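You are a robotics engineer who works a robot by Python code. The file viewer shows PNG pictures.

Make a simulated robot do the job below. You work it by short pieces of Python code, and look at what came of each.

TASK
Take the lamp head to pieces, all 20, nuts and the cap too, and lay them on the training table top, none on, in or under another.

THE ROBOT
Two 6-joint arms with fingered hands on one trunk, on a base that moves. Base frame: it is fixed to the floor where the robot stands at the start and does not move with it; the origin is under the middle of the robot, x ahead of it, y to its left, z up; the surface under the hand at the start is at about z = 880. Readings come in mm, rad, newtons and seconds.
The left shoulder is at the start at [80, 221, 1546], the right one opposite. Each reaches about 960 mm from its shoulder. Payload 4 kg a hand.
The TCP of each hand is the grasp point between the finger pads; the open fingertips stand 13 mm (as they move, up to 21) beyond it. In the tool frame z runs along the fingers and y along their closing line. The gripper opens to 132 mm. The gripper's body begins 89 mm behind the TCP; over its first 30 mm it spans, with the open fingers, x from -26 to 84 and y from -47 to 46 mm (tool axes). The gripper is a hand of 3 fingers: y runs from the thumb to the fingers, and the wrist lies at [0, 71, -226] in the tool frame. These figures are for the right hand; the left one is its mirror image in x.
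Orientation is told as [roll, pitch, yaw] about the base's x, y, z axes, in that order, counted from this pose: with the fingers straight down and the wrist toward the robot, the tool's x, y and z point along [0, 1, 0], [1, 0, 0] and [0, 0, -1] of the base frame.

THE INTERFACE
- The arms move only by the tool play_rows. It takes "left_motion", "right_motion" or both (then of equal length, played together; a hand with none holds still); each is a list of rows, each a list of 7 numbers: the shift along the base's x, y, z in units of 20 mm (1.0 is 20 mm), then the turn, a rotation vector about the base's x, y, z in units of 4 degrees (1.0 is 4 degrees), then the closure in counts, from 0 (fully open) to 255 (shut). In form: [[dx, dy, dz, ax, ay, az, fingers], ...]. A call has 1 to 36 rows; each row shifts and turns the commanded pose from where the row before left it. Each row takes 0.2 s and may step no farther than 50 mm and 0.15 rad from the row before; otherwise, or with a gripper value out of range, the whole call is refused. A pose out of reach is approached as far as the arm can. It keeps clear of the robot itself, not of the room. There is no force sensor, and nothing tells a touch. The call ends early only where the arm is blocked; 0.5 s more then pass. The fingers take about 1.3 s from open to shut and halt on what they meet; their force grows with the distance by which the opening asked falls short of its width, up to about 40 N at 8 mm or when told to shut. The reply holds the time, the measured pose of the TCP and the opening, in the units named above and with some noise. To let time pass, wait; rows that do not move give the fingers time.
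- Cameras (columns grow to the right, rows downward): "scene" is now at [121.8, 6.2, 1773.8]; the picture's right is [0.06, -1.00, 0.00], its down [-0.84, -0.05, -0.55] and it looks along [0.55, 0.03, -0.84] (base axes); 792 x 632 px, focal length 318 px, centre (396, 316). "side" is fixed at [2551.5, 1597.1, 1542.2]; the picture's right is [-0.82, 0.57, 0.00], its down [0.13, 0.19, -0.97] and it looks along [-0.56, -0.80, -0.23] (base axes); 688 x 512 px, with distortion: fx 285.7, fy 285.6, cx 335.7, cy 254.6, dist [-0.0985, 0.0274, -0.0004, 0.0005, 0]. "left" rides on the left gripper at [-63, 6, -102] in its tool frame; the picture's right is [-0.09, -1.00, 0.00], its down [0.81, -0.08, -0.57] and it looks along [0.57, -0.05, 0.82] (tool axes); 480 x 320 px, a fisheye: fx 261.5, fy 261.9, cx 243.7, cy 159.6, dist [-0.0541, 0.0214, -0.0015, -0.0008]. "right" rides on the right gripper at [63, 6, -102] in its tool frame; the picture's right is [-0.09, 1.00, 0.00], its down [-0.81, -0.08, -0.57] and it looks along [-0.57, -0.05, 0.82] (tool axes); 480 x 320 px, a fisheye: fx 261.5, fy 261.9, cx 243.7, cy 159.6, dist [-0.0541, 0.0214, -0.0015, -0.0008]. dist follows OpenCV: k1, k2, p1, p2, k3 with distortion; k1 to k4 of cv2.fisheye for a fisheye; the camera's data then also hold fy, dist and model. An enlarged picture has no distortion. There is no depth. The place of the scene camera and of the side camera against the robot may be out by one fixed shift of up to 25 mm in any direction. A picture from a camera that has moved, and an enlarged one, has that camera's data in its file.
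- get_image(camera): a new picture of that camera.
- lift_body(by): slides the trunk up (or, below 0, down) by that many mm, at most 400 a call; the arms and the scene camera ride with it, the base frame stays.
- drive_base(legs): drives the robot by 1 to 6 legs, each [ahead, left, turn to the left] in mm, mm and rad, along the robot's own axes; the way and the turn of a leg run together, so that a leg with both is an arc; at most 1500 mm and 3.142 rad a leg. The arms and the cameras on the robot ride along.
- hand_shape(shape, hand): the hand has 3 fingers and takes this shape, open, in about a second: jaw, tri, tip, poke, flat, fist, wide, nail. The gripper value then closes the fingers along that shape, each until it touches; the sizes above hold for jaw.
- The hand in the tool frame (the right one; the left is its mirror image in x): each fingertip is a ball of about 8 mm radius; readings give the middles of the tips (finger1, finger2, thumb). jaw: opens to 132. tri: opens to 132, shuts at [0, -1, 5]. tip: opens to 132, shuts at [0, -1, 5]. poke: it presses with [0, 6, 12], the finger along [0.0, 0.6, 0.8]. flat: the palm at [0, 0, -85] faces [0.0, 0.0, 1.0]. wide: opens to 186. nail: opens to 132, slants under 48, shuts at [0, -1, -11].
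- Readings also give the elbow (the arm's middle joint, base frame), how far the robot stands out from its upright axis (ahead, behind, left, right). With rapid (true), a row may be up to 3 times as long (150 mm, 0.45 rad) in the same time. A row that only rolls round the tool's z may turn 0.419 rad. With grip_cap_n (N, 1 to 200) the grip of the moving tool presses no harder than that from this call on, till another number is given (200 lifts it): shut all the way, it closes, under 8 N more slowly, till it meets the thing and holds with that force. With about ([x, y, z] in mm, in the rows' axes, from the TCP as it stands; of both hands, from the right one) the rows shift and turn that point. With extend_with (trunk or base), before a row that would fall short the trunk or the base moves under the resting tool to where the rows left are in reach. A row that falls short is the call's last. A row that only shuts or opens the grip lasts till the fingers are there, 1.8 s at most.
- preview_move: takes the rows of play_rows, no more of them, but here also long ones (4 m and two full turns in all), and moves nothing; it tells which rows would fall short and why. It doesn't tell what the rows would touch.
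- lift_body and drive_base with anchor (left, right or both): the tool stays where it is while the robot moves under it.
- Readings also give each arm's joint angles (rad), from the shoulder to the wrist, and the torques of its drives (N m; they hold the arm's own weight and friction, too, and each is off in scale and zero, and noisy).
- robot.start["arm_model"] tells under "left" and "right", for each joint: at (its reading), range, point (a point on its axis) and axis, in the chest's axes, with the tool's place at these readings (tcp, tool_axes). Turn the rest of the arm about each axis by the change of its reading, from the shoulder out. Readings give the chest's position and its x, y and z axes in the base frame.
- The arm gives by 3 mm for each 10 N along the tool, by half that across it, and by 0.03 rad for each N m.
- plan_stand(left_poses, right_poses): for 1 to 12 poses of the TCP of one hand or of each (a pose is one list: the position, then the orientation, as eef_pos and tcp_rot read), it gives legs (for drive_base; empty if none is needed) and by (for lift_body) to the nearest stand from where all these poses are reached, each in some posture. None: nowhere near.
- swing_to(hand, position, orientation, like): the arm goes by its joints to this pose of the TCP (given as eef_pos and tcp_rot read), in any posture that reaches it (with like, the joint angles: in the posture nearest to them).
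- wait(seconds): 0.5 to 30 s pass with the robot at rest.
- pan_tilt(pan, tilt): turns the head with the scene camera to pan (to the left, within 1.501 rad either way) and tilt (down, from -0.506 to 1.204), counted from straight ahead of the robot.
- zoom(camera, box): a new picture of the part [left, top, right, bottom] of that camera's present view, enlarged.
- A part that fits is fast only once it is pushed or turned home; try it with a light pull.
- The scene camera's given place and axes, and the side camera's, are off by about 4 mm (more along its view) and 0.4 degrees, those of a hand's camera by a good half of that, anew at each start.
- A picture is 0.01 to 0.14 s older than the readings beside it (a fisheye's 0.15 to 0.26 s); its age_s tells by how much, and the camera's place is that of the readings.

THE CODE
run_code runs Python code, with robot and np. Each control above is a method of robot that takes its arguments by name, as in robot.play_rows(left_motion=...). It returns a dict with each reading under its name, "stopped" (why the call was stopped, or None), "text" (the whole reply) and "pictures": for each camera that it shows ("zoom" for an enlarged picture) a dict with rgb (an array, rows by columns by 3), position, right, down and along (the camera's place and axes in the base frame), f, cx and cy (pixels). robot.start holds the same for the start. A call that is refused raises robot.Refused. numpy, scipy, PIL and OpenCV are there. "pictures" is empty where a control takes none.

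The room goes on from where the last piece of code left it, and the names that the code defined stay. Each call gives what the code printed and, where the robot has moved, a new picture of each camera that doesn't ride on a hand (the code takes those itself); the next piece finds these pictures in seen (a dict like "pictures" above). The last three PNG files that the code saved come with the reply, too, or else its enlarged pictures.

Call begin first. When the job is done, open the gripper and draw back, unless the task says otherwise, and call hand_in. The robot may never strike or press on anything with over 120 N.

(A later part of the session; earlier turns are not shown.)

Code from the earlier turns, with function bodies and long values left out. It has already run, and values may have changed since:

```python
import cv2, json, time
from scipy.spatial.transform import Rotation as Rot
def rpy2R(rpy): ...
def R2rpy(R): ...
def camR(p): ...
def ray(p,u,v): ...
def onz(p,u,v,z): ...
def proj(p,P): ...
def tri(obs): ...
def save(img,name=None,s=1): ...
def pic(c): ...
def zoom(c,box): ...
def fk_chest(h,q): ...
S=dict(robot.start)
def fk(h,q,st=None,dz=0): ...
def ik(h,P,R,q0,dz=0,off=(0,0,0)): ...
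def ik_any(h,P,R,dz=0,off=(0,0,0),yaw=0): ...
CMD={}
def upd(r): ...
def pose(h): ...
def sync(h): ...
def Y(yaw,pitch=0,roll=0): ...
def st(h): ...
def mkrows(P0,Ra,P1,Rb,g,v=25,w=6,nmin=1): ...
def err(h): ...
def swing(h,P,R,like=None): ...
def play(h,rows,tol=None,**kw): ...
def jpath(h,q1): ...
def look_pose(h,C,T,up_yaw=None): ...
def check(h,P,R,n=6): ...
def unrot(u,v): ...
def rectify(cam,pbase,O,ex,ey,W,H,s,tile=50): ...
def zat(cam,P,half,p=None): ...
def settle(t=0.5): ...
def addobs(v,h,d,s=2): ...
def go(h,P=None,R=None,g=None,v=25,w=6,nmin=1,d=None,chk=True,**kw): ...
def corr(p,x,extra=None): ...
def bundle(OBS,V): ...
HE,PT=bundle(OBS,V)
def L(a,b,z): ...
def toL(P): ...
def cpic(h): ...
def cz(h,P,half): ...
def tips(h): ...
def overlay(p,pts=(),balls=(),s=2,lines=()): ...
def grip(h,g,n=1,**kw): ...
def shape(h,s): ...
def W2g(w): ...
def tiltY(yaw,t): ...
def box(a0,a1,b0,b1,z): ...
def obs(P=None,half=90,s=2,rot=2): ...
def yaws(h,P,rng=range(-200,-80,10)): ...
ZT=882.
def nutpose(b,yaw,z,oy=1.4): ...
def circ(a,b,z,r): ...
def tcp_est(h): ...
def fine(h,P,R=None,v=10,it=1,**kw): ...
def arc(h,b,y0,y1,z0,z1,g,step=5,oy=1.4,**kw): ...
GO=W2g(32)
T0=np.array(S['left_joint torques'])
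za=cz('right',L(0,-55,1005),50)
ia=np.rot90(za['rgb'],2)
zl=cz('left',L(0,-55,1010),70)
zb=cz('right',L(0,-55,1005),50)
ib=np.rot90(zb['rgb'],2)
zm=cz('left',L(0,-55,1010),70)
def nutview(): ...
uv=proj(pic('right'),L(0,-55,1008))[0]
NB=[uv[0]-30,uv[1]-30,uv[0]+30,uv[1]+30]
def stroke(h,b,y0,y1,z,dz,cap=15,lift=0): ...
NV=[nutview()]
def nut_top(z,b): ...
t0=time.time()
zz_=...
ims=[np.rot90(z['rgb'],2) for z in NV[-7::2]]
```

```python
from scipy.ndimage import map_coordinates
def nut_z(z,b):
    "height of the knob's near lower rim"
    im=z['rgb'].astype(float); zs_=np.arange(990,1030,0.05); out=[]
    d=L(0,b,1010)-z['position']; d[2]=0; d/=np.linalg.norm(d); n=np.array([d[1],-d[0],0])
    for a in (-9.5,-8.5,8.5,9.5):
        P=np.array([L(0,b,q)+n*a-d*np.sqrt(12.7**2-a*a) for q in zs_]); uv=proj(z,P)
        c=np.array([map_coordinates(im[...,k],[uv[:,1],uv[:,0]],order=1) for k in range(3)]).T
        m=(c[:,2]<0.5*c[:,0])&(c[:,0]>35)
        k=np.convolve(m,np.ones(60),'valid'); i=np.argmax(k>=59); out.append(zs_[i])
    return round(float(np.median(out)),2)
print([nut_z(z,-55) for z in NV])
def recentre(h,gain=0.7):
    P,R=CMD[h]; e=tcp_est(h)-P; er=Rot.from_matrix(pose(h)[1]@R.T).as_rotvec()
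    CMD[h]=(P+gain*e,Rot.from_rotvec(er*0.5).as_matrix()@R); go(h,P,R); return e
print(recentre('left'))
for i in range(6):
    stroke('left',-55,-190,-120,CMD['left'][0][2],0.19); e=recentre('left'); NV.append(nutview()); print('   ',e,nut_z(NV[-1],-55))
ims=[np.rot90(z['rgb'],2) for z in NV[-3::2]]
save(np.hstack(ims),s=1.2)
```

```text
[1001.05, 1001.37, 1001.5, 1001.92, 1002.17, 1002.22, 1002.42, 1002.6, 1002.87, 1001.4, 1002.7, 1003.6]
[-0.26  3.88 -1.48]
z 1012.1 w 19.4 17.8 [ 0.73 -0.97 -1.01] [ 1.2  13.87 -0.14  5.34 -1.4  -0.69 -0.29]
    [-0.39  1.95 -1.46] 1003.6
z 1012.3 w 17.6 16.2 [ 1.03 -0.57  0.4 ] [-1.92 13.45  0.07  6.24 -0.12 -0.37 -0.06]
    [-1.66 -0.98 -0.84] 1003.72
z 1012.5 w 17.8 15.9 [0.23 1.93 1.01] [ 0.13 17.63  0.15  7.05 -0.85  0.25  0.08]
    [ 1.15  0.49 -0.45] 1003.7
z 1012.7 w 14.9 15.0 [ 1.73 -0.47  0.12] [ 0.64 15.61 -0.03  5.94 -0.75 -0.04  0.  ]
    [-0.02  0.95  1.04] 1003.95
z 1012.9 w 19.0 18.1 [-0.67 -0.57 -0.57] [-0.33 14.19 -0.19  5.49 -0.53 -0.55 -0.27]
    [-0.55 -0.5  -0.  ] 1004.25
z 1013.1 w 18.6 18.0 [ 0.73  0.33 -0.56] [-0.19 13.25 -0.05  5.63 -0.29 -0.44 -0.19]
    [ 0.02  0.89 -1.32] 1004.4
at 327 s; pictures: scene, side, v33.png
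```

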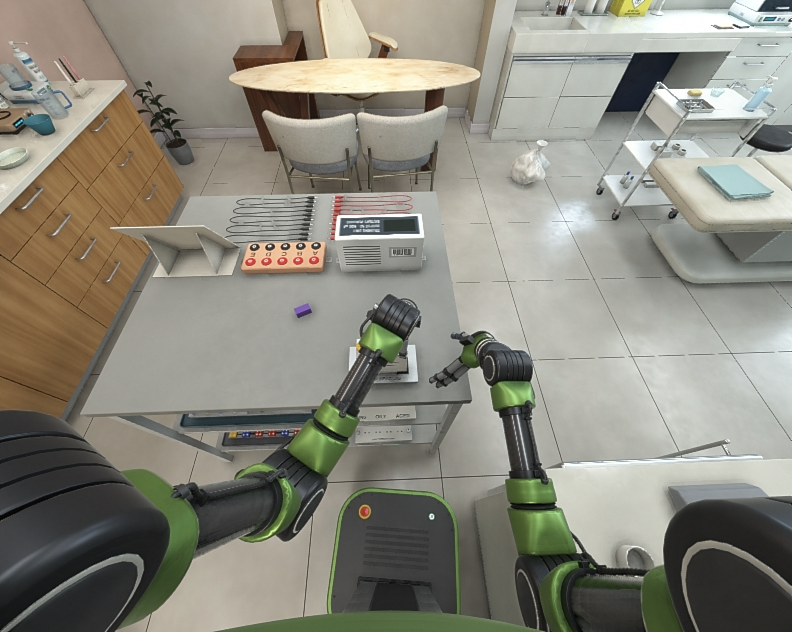

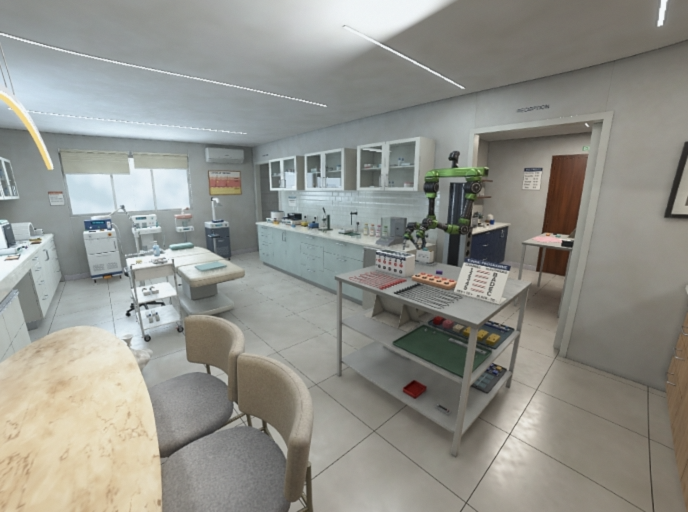

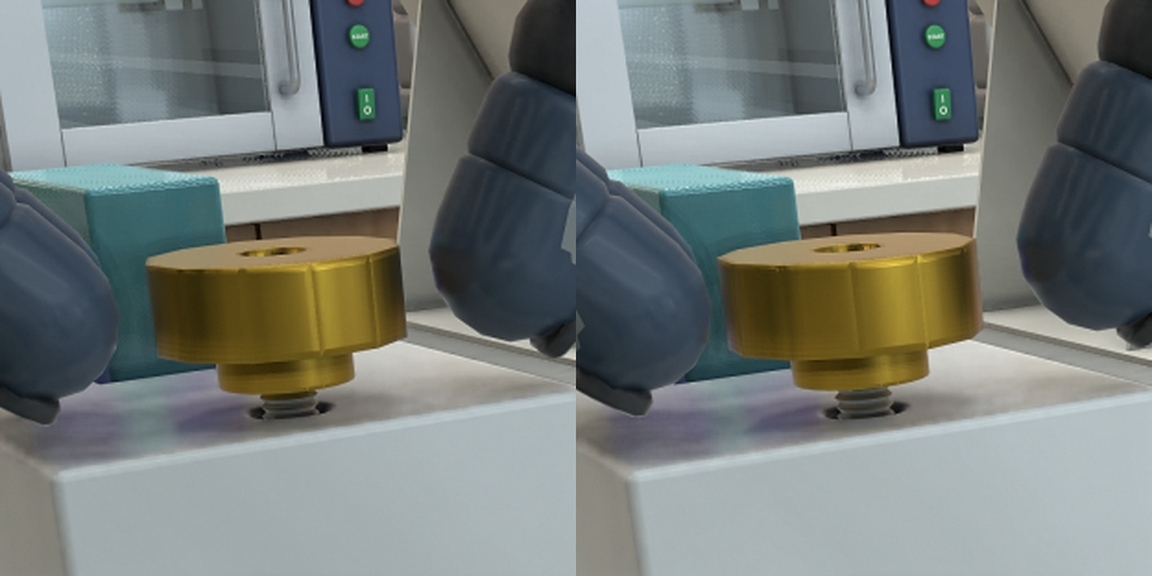

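```python
def run_strokes(h,b,y0,y1,n,view,nz):
    dz=abs(y1-y0)/360*0.97
    for i in range(n):
        stroke(h,b,y0,y1,CMD[h][0][2],dz); e=recentre(h); NV.append(view()); m=nut_z(NV[-1],b); print('   ',e,m)
        nz+=dz
        if abs(m-nz)>1.0: print('off',m,nz); break
        nz=0.7*nz+0.3*m
    return nz
t0=time.time()
nz=run_strokes('left',-55,-190,-120,14,nutview,1004.5); print(nz, CMD['left'][0], time.time()-t0)
ims=[np.rot90(z['rgb'],2) for z in NV[-3::2]]
save(np.hstack(ims),s=1.2)
```

```text
z 1013.3 w 20.0 19.3 [-0.27 -0.77  0.05] [-1.16 16.33 -0.14  6.16 -0.32  0.23  0.15]
    [-0.22  0.26 -0.93] 1004.55
z 1013.4 w 19.9 19.4 [ 0.23  0.13 -0.44] [-0.09 14.   -0.13  5.85 -0.45 -0.53 -0.18]
    [ 0.6   0.53 -0.8 ] 1004.8
z 1013.6 w 17.3 17.6 [ 0.63 -0.07  1.17] [-0.76 14.79  0.1   5.8  -0.18 -0.39 -0.11]
    [-0.81 -0.1   0.9 ] 1004.87
z 1013.8 w 19.1 19.1 [-0.67  0.63 -0.71] [ 0.19 15.24  0.43  5.92 -0.59  0.07 -0.03]
    [-0.33  0.16 -0.05] 1004.8
z 1014.0 w 19.9 19.2 [ 0.63 -0.07 -0.9 ] [-0.05 15.24  0.28  6.6  -0.59  0.07 -0.09]
    [ 0.11  0.65 -0.16] 1004.82
z 1014.2 w 16.9 16.6 [1.43 0.53 0.11] [-2.21 15.37 -0.04  5.51 -0.01  0.04  0.05]
    [ 0.53  0.45 -0.57] 1004.8
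z 1014.4 w 19.4 19.4 [ 0.63 -1.07 -0.98] [-1.38 14.11  0.11  5.67 -0.44 -0.51 -0.3 ]
    [ 0.4  -0.11  1.38] 1004.97
z 1014.6 w 18.7 19.4 [-0.37  1.53 -0.67] [-1.41 13.89  0.21  5.5  -0.39 -0.57 -0.19]
    [-1.48  1.01 -1.3 ] 1004.87
z 1014.8 w 17.6 19.1 [ 0.33  0.43 -0.76] [ 0.31 15.49  0.08  5.77 -0.76  0.15  0.09]
    [-0.31 -0.23  0.99] 1004.87
z 1015.0 w 18.7 18.3 [ 0.93  0.03 -1.15] [-1.29 15.62  0.08  6.03 -0.39  0.03  0.06]
    [ 0.68  0.5  -1.69] 1004.9
z 1015.1 w 17.4 18.3 [0.33 0.13 0.67] [-1.58 14.82  0.09  5.82  0.   -0.33 -0.09]
    [-0.77  1.04  0.02] 1004.77
z 1015.3 w 17.7 16.9 [0.73 0.53 0.98] [-2.29 14.46  0.09  5.92 -0.02 -0.33 -0.09]
    [-0.39  0.34 -2.16] 1004.75
z 1015.5 w 17.4 18.6 [ 1.43 -0.07 -0.51] [-0.97 15.37 -0.06  5.87 -0.22  0.04  0.03]
    [0.48 0.07 0.67] 1004.77
z 1015.7 w 18.9 19.3 [ 0.03  0.63 -0.3 ] [-0.39 13.42  0.23  5.82 -0.42 -0.2  -0.03]
    [ 0.2  -0.14  0.36] 1004.95
1005.2806699748489 [ 513.95   17.02 1015.9 ] 356.9681444168091
at 462 s; pictures: scene, side, v34.png
```

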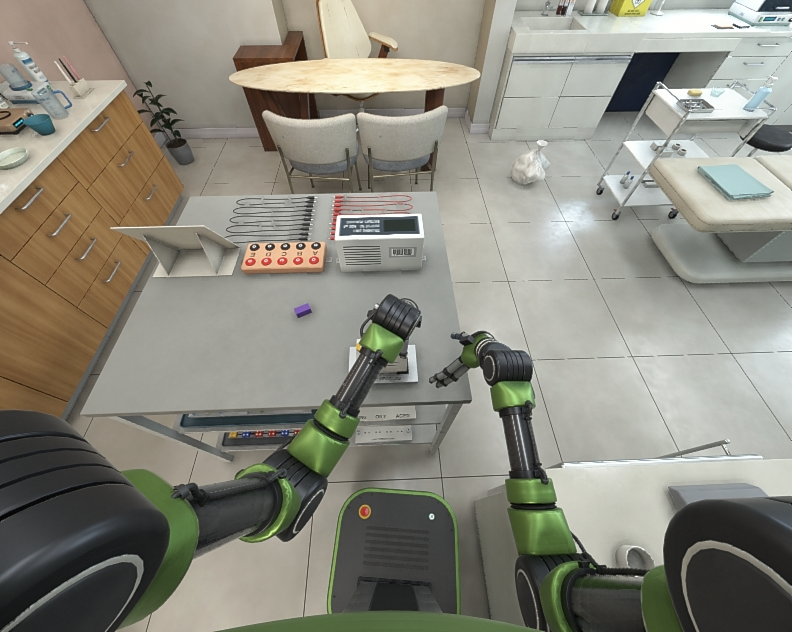

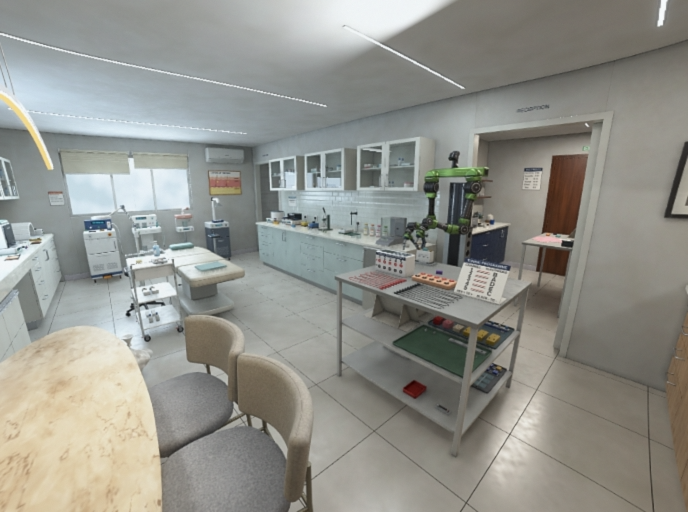

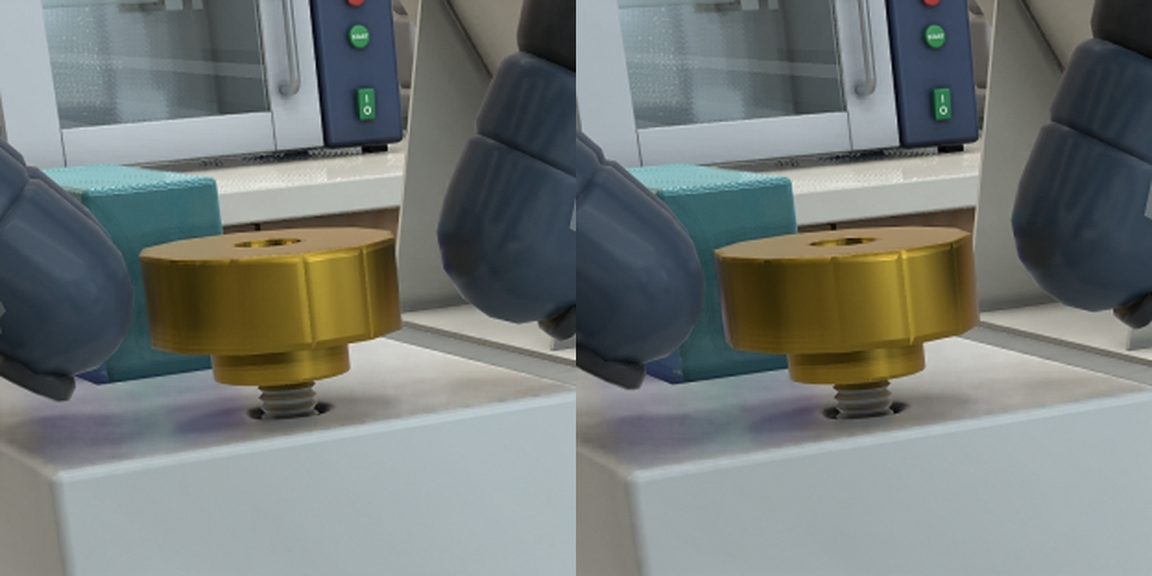

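```python
arc('left',-55,-190,-180,CMD['left'][0][2],1014,GO); recentre('left')
grip('left',255,grip_cap_n=10); print(S['left_width'])
go('left',d=[0,0,4],v=1); print(err('left')); a=nutview()
go('left',d=[0,0,2],v=1); print(err('left')); z=obs(L(0,-55,970),100,s=1); save(np.rot90(a['rgb'],2))
```

```text
15.7
(array([ 0.93, -0.86, -0.2 ]), array([-0.23, -0.06,  0.15]))
(array([0.83, 0.44, 0.2 ]), array([-0.23, -0.06,  0.15]))
at 466 s; pictures: scene, side, v35.png, v36.png
```

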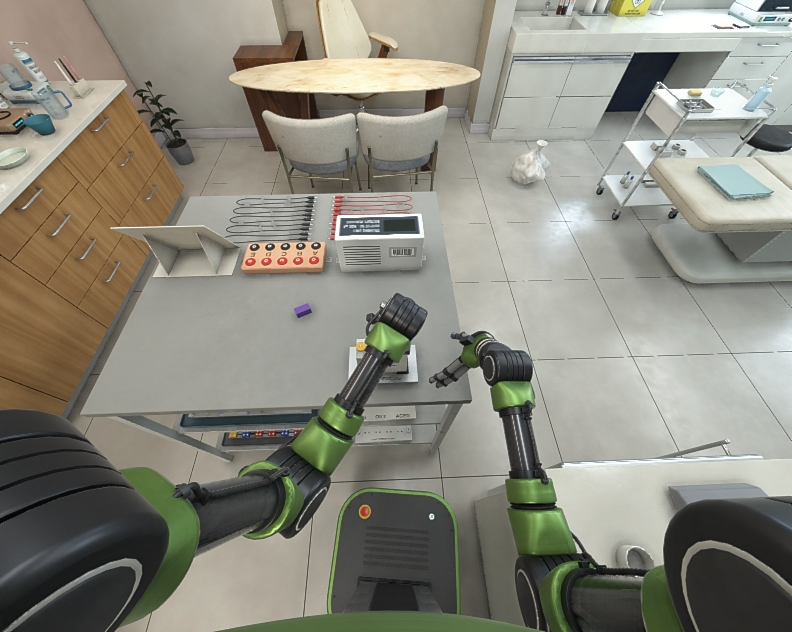

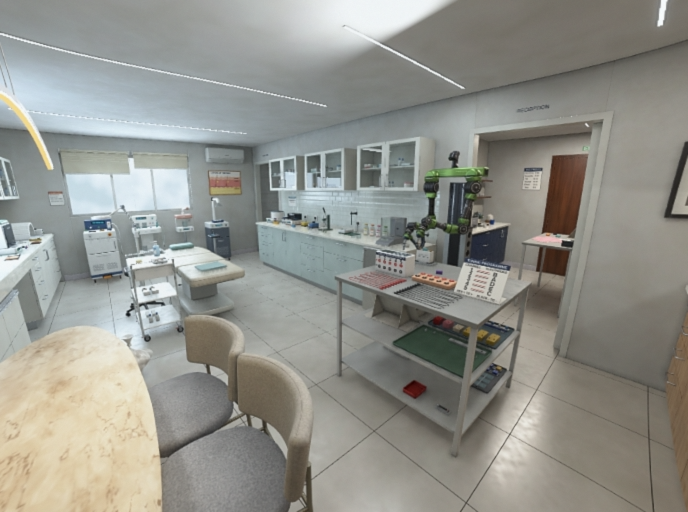

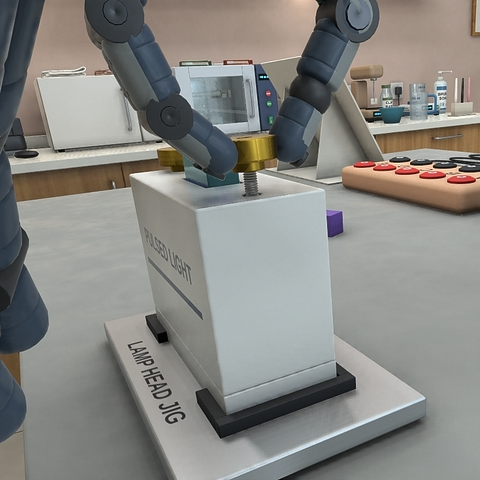

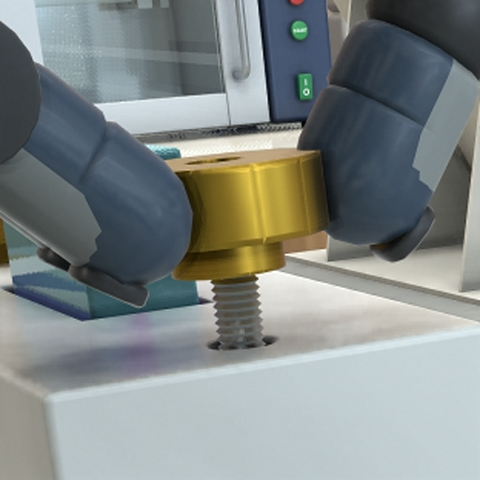

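```python
go('left',d=[0,0,10],v=2); go('left',d=[0,0,35],v=10); print(S['left_width']); save(cz('left',pose('left')[0],80))
def place(h,xy,yaw,ztcp,open_w,zsafe=1065,via=None,R=None,up=50):
    R=Y(yaw) if R is None else R
    if via is not None: go(h,via[0],via[1])
    go(h,[xy[0],xy[1],max(ztcp+45,950)],R); fine(h,[xy[0],xy[1],ztcp+10],R,v=12); w=S[h+'_width']
    go(h,[xy[0],xy[1],ztcp],v=2.5); settle(); print('down',err(h)[0],w,S[h+'_width'])
    a=cz(h,pose(h)[0]-[0,0,8],100)
    grip(h,W2g(open_w)); settle(); b=cz(h,pose(h)[0]-[0,0,8],100)
    go(h,d=[0,0,up],v=8); c=cz(h,[xy[0],xy[1],ZT+5],100); save(np.hstack([a['rgb'],b['rgb'],c['rgb']]))
place('left',(615,450),-135,896,34,via=([560,260,1065],Y(-158)))
```

```text
16.4
down [1.  1.2 1.1] 16.6 16.6
at 482 s; pictures: scene, side, v37.png, v38.png
```

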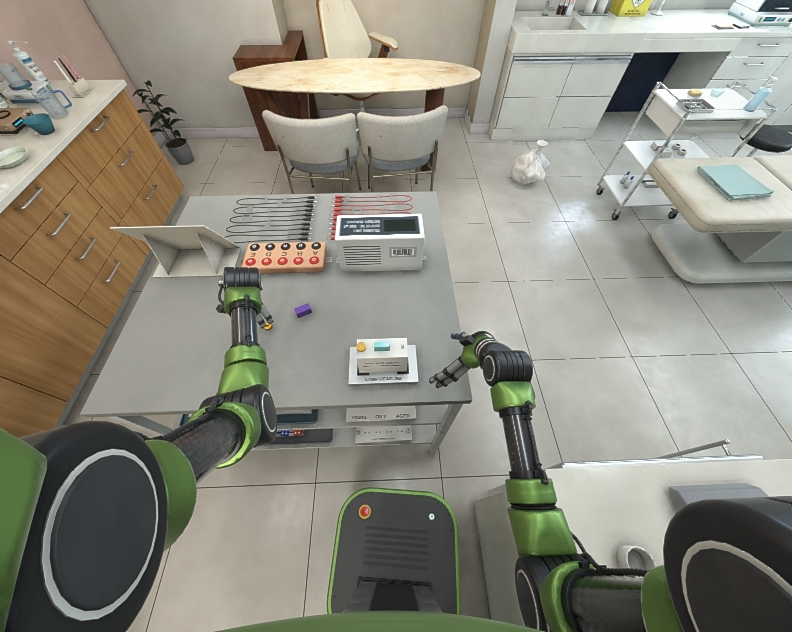

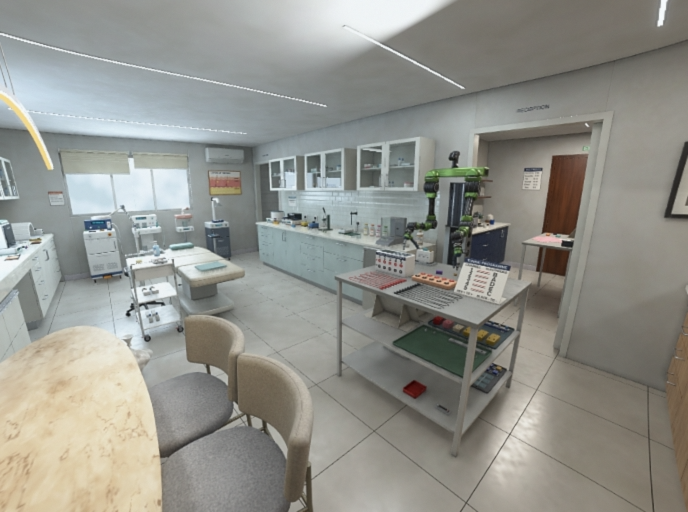

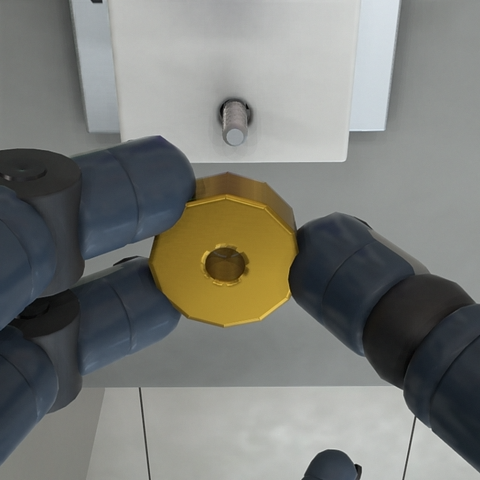

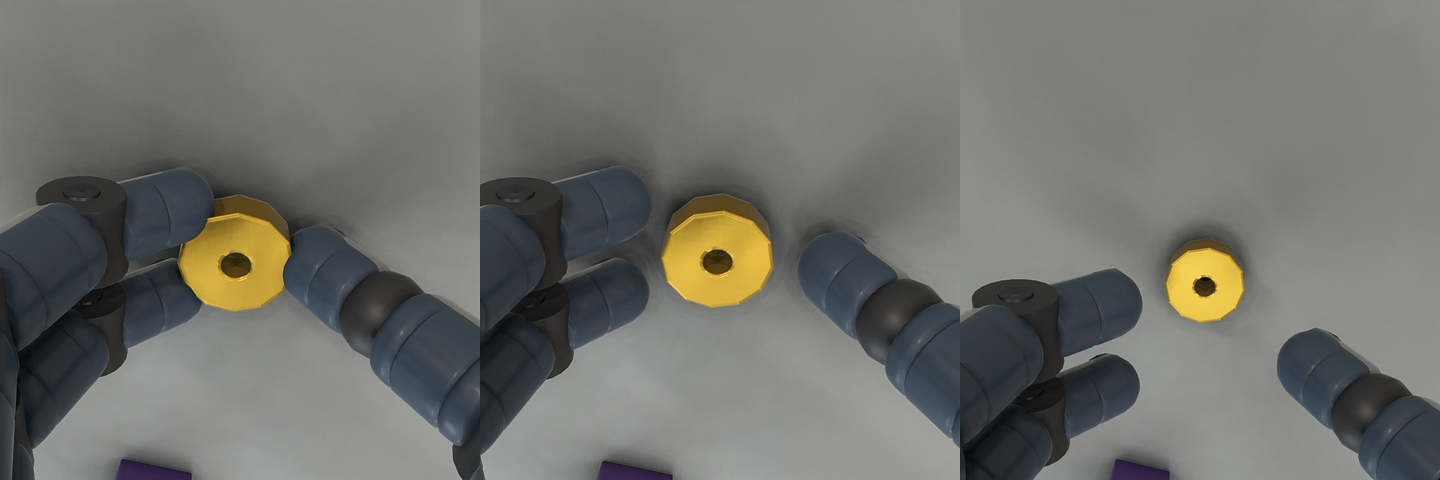

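```python
print(yaws('left',L(0,55,1010),range(-200,-130,2)))
go('left',[560,300,1060],Y(-152)); go('left',*nutpose(55,-178,1060)); grip('left',GO)
print(fine('left',*nutpose(55,-178,1028),it=2))
z=cz('left',L(0,55,1010),70); save(overlay(z,balls=tips('left'),lines=[circ(0,55,1010.3,13)],s=1))
go('left',*nutpose(55,-178,1010),v=4); print(recentre('left')); st('left')
uv=proj(pic('right'),L(0,55,1008))[0]; NB=[uv[0]-27,uv[1]-27,uv[0]+27,uv[1]+27]
NV=[nutview()]; save(np.rot90(NV[0]['rgb'],2))
```

```text
(-182, -132)
[-0.74 -0.26  0.74]
[2.06 0.34 2.44]
left pos [ 505.4  126.  1010.6] rpy [  -0.11    0.23 -178.25] w 31.3 q [-0.27 -0.03  0.    1.91 -0.21 -1.21 -2.84] t 492.5
at 492 s; pictures: scene, side, v39.png, v40.png
```

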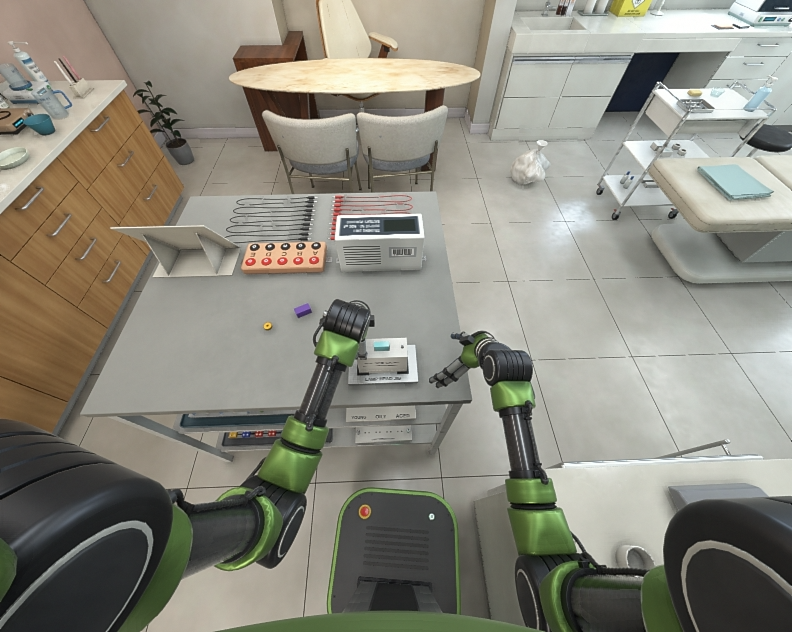

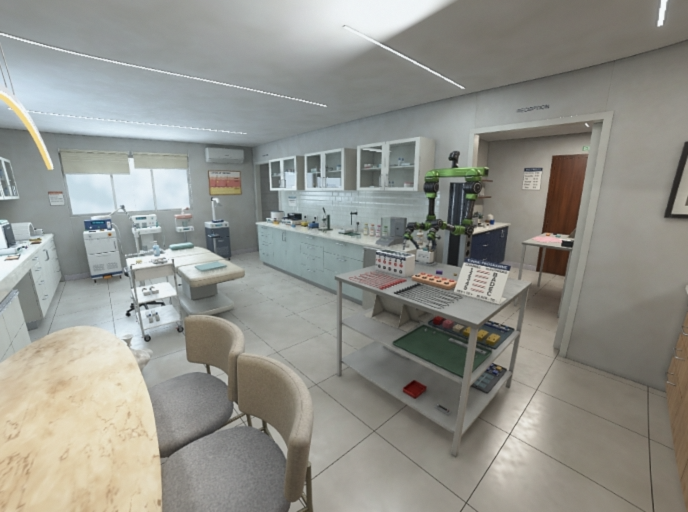

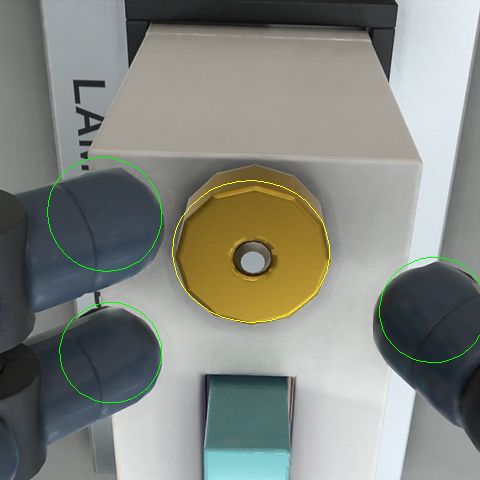

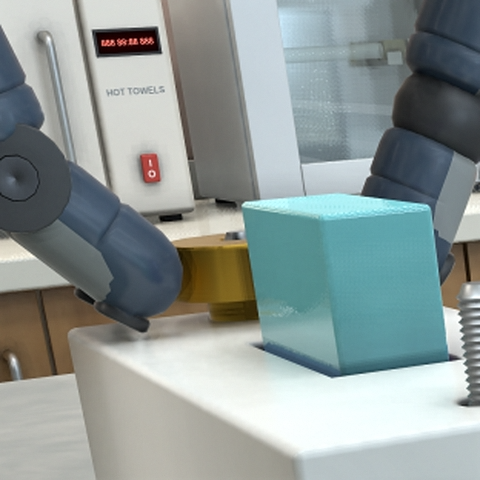

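```python
go('left',*nutpose(55,-180,1015)); settle(); print(recentre('left')); settle(); print(recentre('left',0.5))
go('left',*nutpose(55,-180,1010.7),v=2); settle(); print(err('left'))
def nut_z(z,b,aa=(-9.5,-8.5,-7.5)):
    im=z['rgb'].astype(float); zs_=np.arange(996,1030,0.05); out=[]
    d=L(0,b,1010)-z['position']; d[2]=0; d/=np.linalg.norm(d); n=np.array([d[1],-d[0],0])
    for a in aa:
        P=np.array([L(0,b,q)+n*a-d*np.sqrt(12.7**2-a*a) for q in zs_]); uv=proj(z,P)
        c=np.array([map_coordinates(im[...,k],[uv[:,1],uv[:,0]],order=1) for k in range(3)]).T
        m=(c[:,2]<0.4*c[:,0])&(c[:,0]>35)
        k=np.convolve(m,np.ones(60),'valid'); i=np.argmax(k>=59); out.append(zs_[i])
    return round(float(np.median(out)),2)
print(nut_z(NV[0],55))
for i in range(3):
    stroke('left',55,-180,-141,1010.7,0.0); NV.append(nutview()); print(err('left')[0],nut_z(NV[-1],55))
grip('left',255,grip_cap_n=15); a=cz('left',L(0,55,1010),110); arc('left',55,-180,-141,1010.7,1010.7,255,step=4); b=cz('left',L(0,55,1010),110); c=nutview()
grip('left',GO); d=nutview(); arc('left',55,-141,-180,1010.7,1010.7,GO,step=7)
save(np.vstack([np.hstack([a['rgb'],b['rgb']]),np.hstack([np.rot90(c['rgb'],2),np.rot90(d['rgb'],2)])]),s=1.2)
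```

```text
[ 0.08  0.27 -1.19]
[ 0.13  0.07 -0.79]
(array([ 1.27, -0.94,  1.6 ]), array([-0.34, -0.06,  0.08]))
1001.2
z 1010.7 w 17.8 17.3 [0.88 1.08 0.1 ] [-0.92 11.14 -0.18  6.84 -0.34  0.08  0.  ]
[1.87 0.46 1.3 ] 1001.4
z 1010.7 w 19.2 19.1 [0.78 0.78 0.2 ] [-1.08 12.2   0.37  6.74 -0.44  0.43  0.08]
[0.77 1.16 2.1 ] 1001.5
z 1010.7 w 15.5 14.8 [1.38 2.08 1.3 ] [ 0.4  11.14  0.15  6.97 -0.97  0.55 -0.02]
[ 0.67  0.46 -0.1 ] 1001.65
at 525 s; pictures: scene, side, v41.png
```

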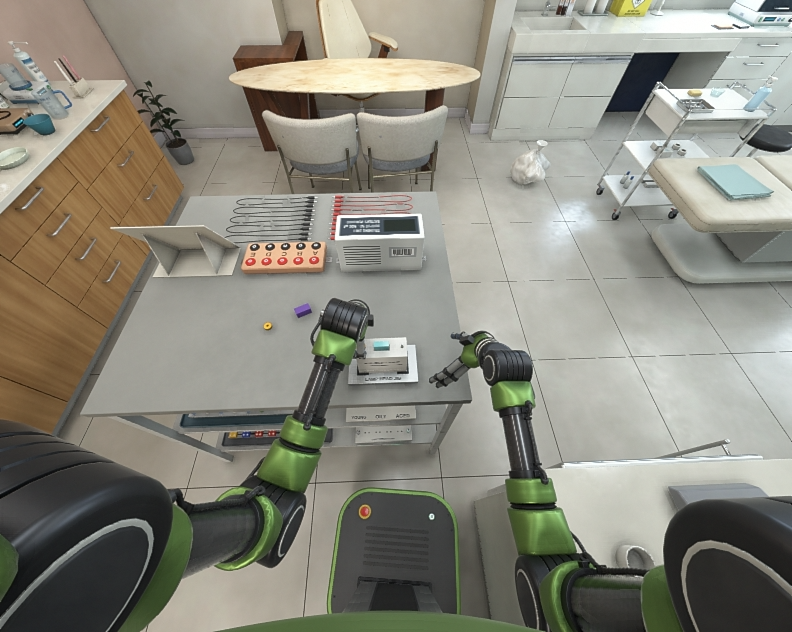

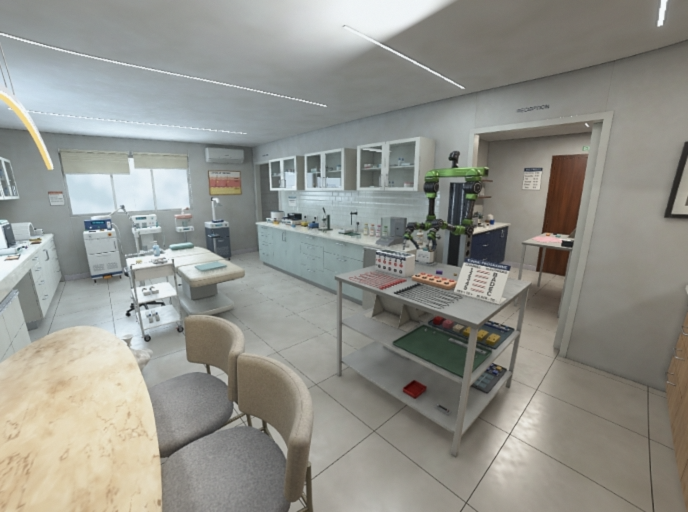

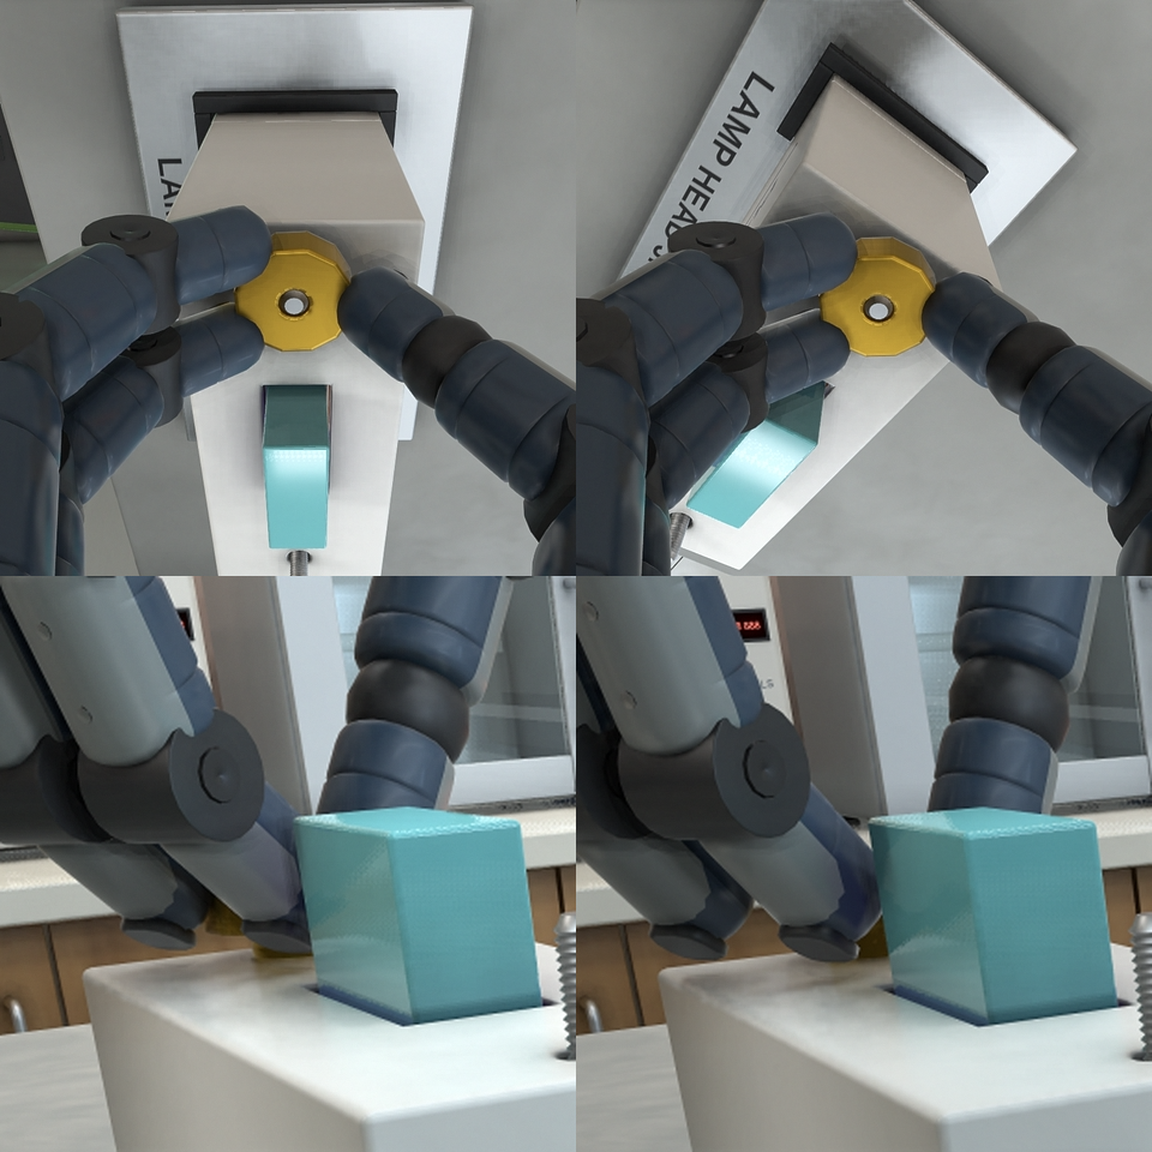

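```python
def run2(n,nz):
    for i in range(n):
        z=max(1010.7,nz+9.0); go('left',*nutpose(55,-180,z)) if abs(z-CMD['left'][0][2])>0.3 else None
        stroke('left',55,-180,-140,z,0.11); e=recentre('left',0.5); NV.append(nutview()); m=nut_z(NV[-1],55); print('   ',e,m)
        nz+=0.11
        if abs(m-nz)<0.8: nz=0.6*nz+0.4*m
    return nz
nz=run2(16,1001.75); print(nz); save(np.rot90(NV[-1]['rgb'],2))
```

```text
z 1010.8 w 18.2 18.7 [1.29 3.16 0.94] [-0.46 11.87 -0.01  6.31 -0.14  0.49  0.22]
    [1.98 1.82 1.11] 1001.75
z 1010.8 w 17.1 16.6 [1.19 1.16 1.37] [-1.3  10.8   0.38  6.3  -0.01 -0.07  0.02]
    [-0.69  1.51 -0.21] 1001.9
z 1010.9 w 19.0 18.0 [0.39 0.66 0.07] [-1.24 10.94  0.14  6.19  0.    0.08 -0.01]
    [ 0.87 -0.65  0.83] 1001.95
z 1011.0 w 18.2 18.2 [-0.11  0.46  0.69] [-1.52 10.73  0.01  6.07 -0.14 -0.1  -0.01]
    [ 0.5  -0.53 -0.11] 1002.1
z 1011.1 w 17.5 18.4 [ 0.39 -0.54 -0.21] [-0.17 10.55  0.2   6.22 -0.97  0.12 -0.16]
    [1.01 0.46 0.88] 1002.2
z 1011.2 w 19.5 19.2 [0.89 1.76 1.58] [-1.1  11.84 -0.24  6.52 -0.33  0.5   0.13]
    [-0.59  0.11 -1.78] 1002.25
z 1011.3 w 18.6 19.0 [-0.01  0.86  0.4 ] [-0.26 11.33  0.12  6.14 -0.74  0.24 -0.1 ]
    [0.27 1.41 0.22] 1002.2
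z 1011.3 w 16.5 16.3 [0.39 0.36 0.07] [-1.35 11.25 -0.1   6.7  -0.19  0.25  0.15]
    [-0.73  0.45 -1.03] 1002.5
z 1011.5 w 18.9 18.7 [ 1.19 -0.84  0.13] [-1.32 12.05 -0.1   6.33 -0.1   0.37  0.06]
    [ 0.19 -0.29  0.94] 1002.65
z 1011.6 w 17.0 17.0 [-0.01 -0.04  0.79] [ 0.71  9.53  0.26  5.68 -0.81 -0.32 -0.24]
    [ 0.79 -0.63 -0.47] 1002.65
z 1011.7 w 17.5 17.9 [-0.21  0.36  0.6 ] [-0.44 11.28 -0.08  6.03 -0.1   0.23  0.  ]
    [-1.05 -0.65  0.61] 1002.9
z 1011.8 w 18.4 18.5 [0.69 1.56 0.95] [ 0.55 11.92 -0.12  6.7  -1.2   0.56 -0.02]
    [1.47 1.06 0.89] 1002.95
z 1011.9 w 18.1 18.1 [ 0.79  1.76 -0.66] [-0.78 12.18  0.15  6.38 -0.35  0.45  0.14]
    [ 0.28  0.66 -0.63] 1002.95
z 1012.0 w 19.0 19.0 [ 1.49 -0.24 -0.63] [-1.63 11.6  -0.15  6.38 -0.23  0.04  0.04]
    [-0.76 -1.53 -0.43] 1003.15
z 1012.1 w 17.0 16.4 [ 0.59  1.66 -1.15] [ 0.18 11.1  -0.08  6.28 -1.12  0.37 -0.09]
    [ 1.09  1.02 -0.68] 1003.2
z 1012.2 w 17.1 17.1 [ 0.39  0.96 -1.24] [-1.2  11.65 -0.05  6.26 -0.22  0.25  0.06]
    [-0.11  0.85  0.13] 1003.25
1003.302256352765
at 644 s; pictures: scene, side, v42.png
```

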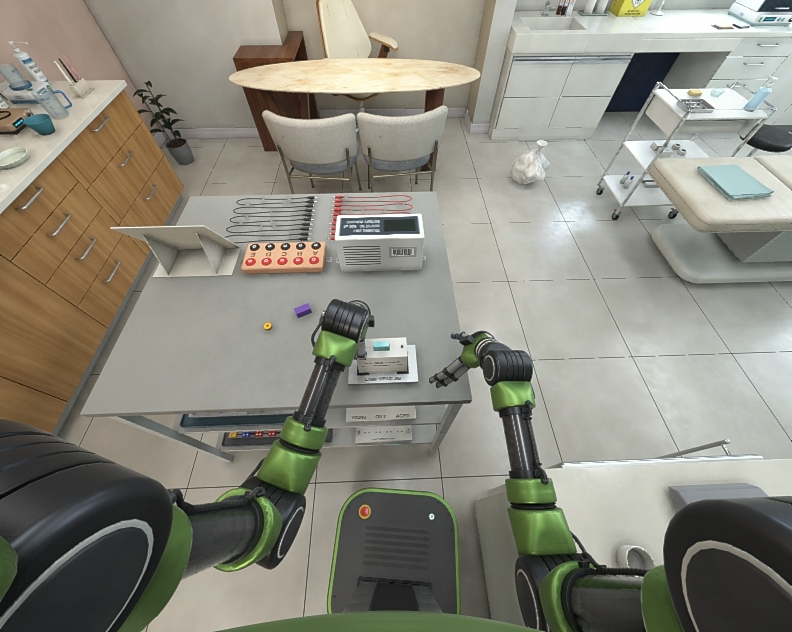

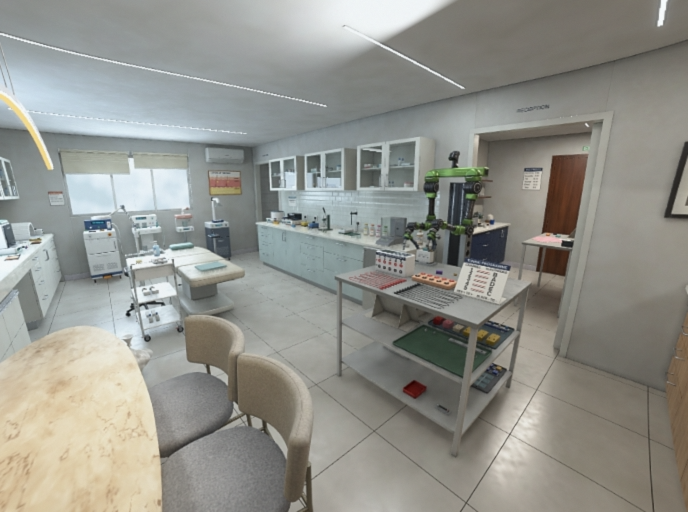

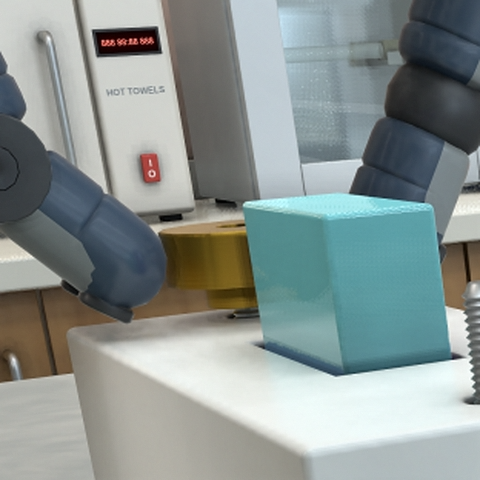

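```python
nz=run2(18,nz); print(nz); save(np.rot90(NV[-1]['rgb'],2))
```

```text
z 1012.3 w 18.6 17.8 [ 0.69  1.76 -0.11] [-1.05 11.93  0.55  6.39 -0.3   0.53  0.17]
    [ 0.04  0.57 -0.71] 1003.4
z 1012.4 w 18.7 18.4 [0.59 0.56 0.08] [-0.78 11.31  0.22  6.27 -0.4   0.29  0.01]
    [ 1.03 -0.5  -0.91] 1003.65
z 1012.6 w 19.6 19.6 [ 0.49  0.56 -0.88] [-1.04 12.49  0.03  6.48 -0.32  0.51  0.17]
    [-0.29  0.26 -0.34] 1003.7
z 1012.7 w 14.3 15.6 [0.99 0.86 0.3 ] [-0.85 11.71  0.22  7.04 -0.68  0.05 -0.05]
    [0.17 0.71 0.01] 1003.85
z 1012.8 w 17.4 17.3 [ 0.79  1.56 -0.23] [-2.45 12.13 -0.03  6.29  0.08  0.42  0.2 ]
    [-0.16  0.62 -0.18] 1004.0
z 1013.0 w 17.1 17.2 [ 1.09  0.76 -0.47] [-1.33 12.06 -0.12  6.19 -0.32  0.51  0.15]
    [ 1.8  -0.09  0.3 ] 1004.05
z 1013.1 w 15.2 15.4 [-0.41  1.06 -0.97] [-0.32  9.98 -0.03  6.38 -0.76 -0.32 -0.2 ]
    [-1.31 -0.5  -0.15] 1004.0
z 1013.1 w 15.4 15.5 [ 1.79 -0.04 -0.21] [-1.07 11.41 -0.13  6.56 -0.53  0.42  0.08]
    [0.5  0.22 0.67] 1004.35
z 1013.3 w 16.3 15.7 [-0.51  0.66 -0.18] [-1.07 10.44 -0.2   5.73 -0.13  0.29  0.1 ]
    [-0.83 -0.7  -0.57] 1004.4
z 1013.4 w 16.3 15.5 [-0.31  1.26 -0.6 ] [-1.08 12.33  0.21  6.69 -0.42  0.66  0.1 ]
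    [1.44 1.15 0.07] 1004.45
z 1013.5 w 18.4 17.7 [0.39 0.16 1.11] [-0.89 11.87 -0.12  6.34 -0.44  0.46  0.11]
    [-0.12 -0.14 -0.95] 1004.65
z 1013.6 w 18.8 18.5 [-0.01  0.46 -1.02] [-0.36 13.05 -0.17  7.3  -0.59  0.46  0.03]
    [ 0.36 -0.49  0.18] 1004.65
z 1013.7 w 18.1 18.2 [ 1.29  0.26 -0.4 ] [ 0.37 10.88  0.24  6.   -1.3  -0.07 -0.16]
    [ 1.18  0.62 -0.55] 1004.8
z 1013.8 w 18.1 17.6 [ 1.39  1.36 -0.31] [ 0.16 10.73  0.1   6.29 -0.91  0.1  -0.19]
    [ 0.07 -0.29  0.72] 1004.95
z 1013.9 w 15.3 17.0 [ 0.79  0.86 -2.54] [-0.98 12.04  0.17  6.92 -0.25  0.43  0.1 ]
    [ 0.28  0.96 -0.42] 1005.1
z 1014.1 w 17.9 17.4 [ 0.59  0.46 -0.07] [-0.47 12.58  0.13  6.65 -0.25  0.71  0.2 ]
    [-0.59 -0.75 -0.91] 1005.15
z 1014.2 w 16.5 15.4 [ 1.39  0.66 -0.67] [-0.08 10.48  0.05  6.12 -0.76  0.22 -0.1 ]
    [ 0.08  1.15 -0.47] 1005.4
z 1014.3 w 17.9 18.0 [ 1.39 -0.84 -0.43] [-1.07 10.59  0.06  5.8  -0.01 -0.04 -0.11]
    [ 0.66  0.46 -0.92] 1005.2
1005.3404347178454
at 774 s; pictures: scene, side, v43.png
```

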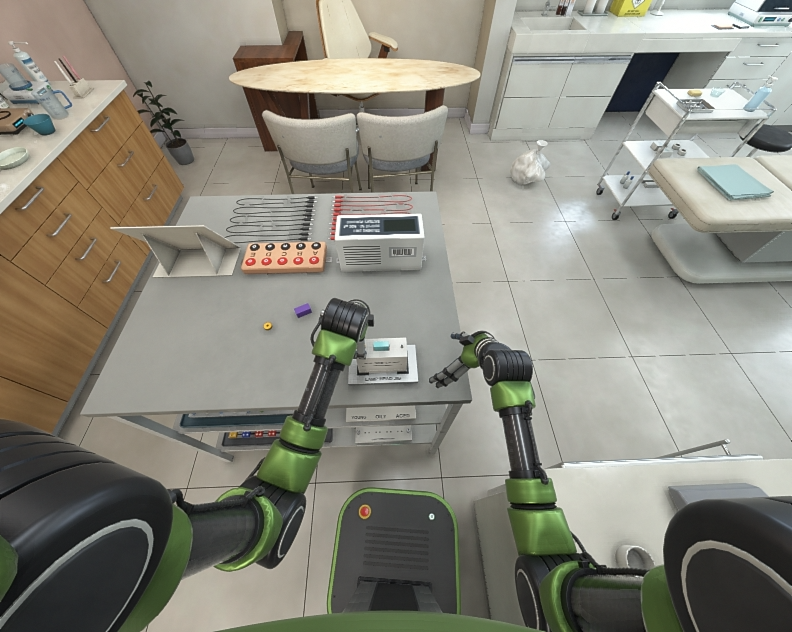

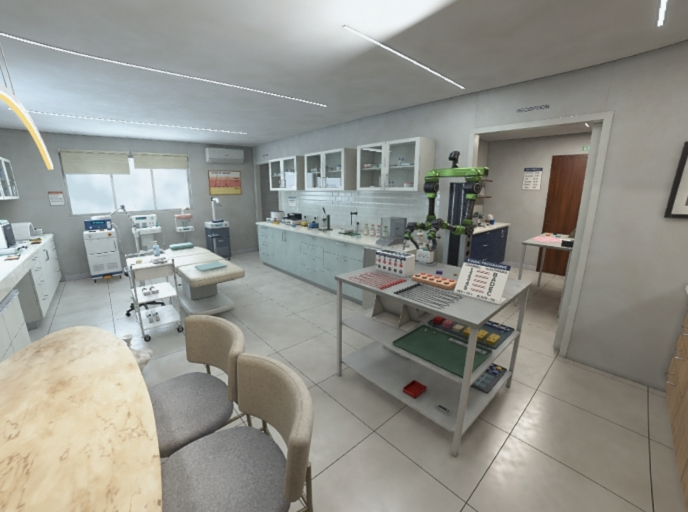

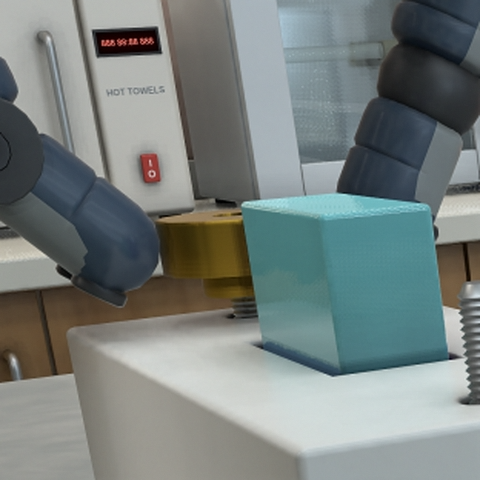

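```python
nz=run2(3,1005.1)
go('left',*nutpose(55,-178,1014)); grip('left',255,grip_cap_n=10); print(S['left_width'])
go('left',d=[0,0,3],v=1); settle(); print(err('left')); a=nutview(); print(nut_z(a,55))
z=obs(L(0,-55,970),100,s=1); save(np.rot90(a['rgb'],2))
```

```text
z 1014.1 w 18.4 17.1 [0.59 0.36 0.89] [-0.47 10.99 -0.02  5.93 -0.36  0.31  0.04]
    [ 0.62  0.72 -0.02] 1005.3
z 1014.2 w 15.3 14.9 [ 1.39 -0.34  0.84] [-1.13 11.8   0.24  6.25 -0.22  0.4   0.04]
    [ 0.86 -1.08  0.47] 1005.2
z 1014.3 w 15.4 15.6 [ 0.69  0.56 -0.5 ] [-1.69 11.5  -0.01  6.14 -0.3   0.32  0.06]
    [-0.28  0.17  0.91] 1005.25
17.5
(array([ 0.67,  0.91, -1.5 ]), array([-0.18,  0.22, -0.19]))
996.0
at 801 s; pictures: scene, side, v44.png, v45.png
```

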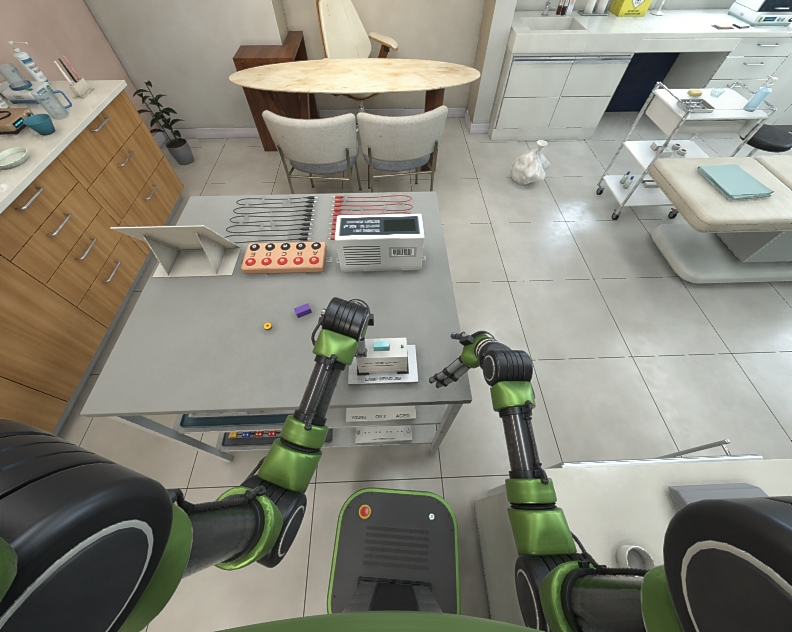

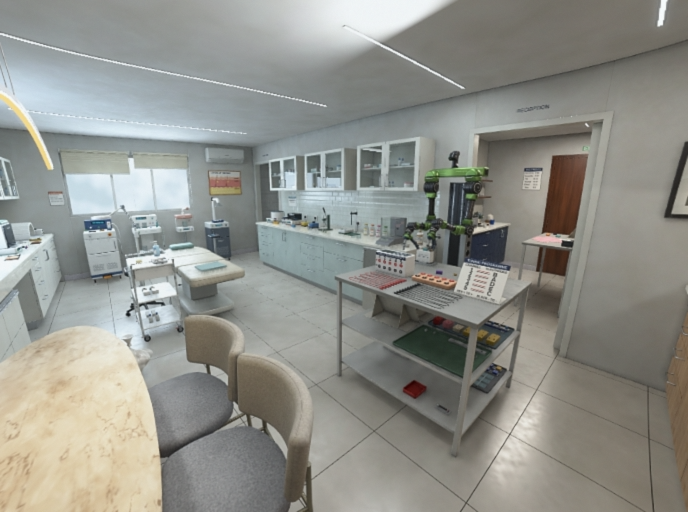

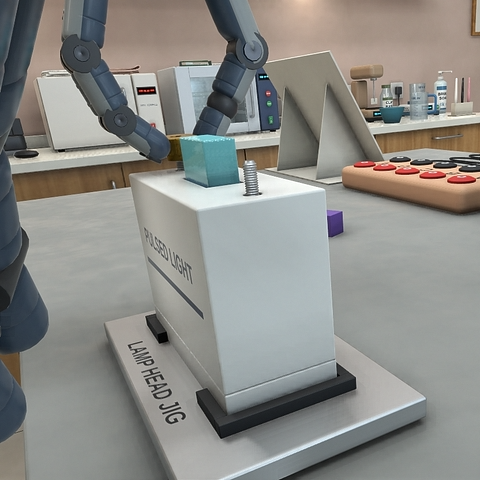

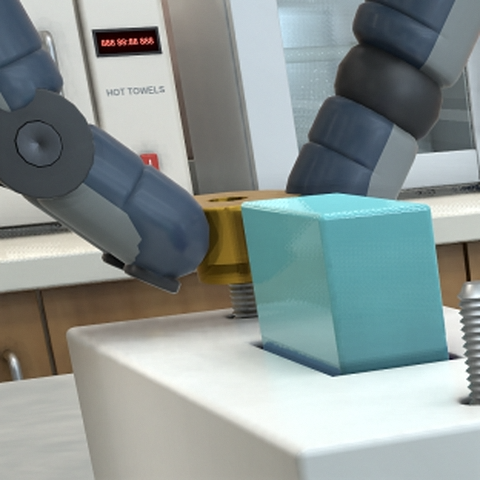

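```python
go('left',d=[0,0,14],v=2); a=nutview(); go('left',d=[0,0,35],v=10); print(S['left_width']); b=cz('left',pose('left')[0],100); save(np.hstack([np.rot90(a['rgb'],2),b['rgb']]))
assert S['left_width']>12
place('left',(650,405),-135,895.5,32,via=([560,260,1065],Y(-158)))
```

```text
16.8
down [ 1.3 -1.4  0.6] 16.8 17.1
at 816 s; pictures: scene, side, v46.png, v47.png
```

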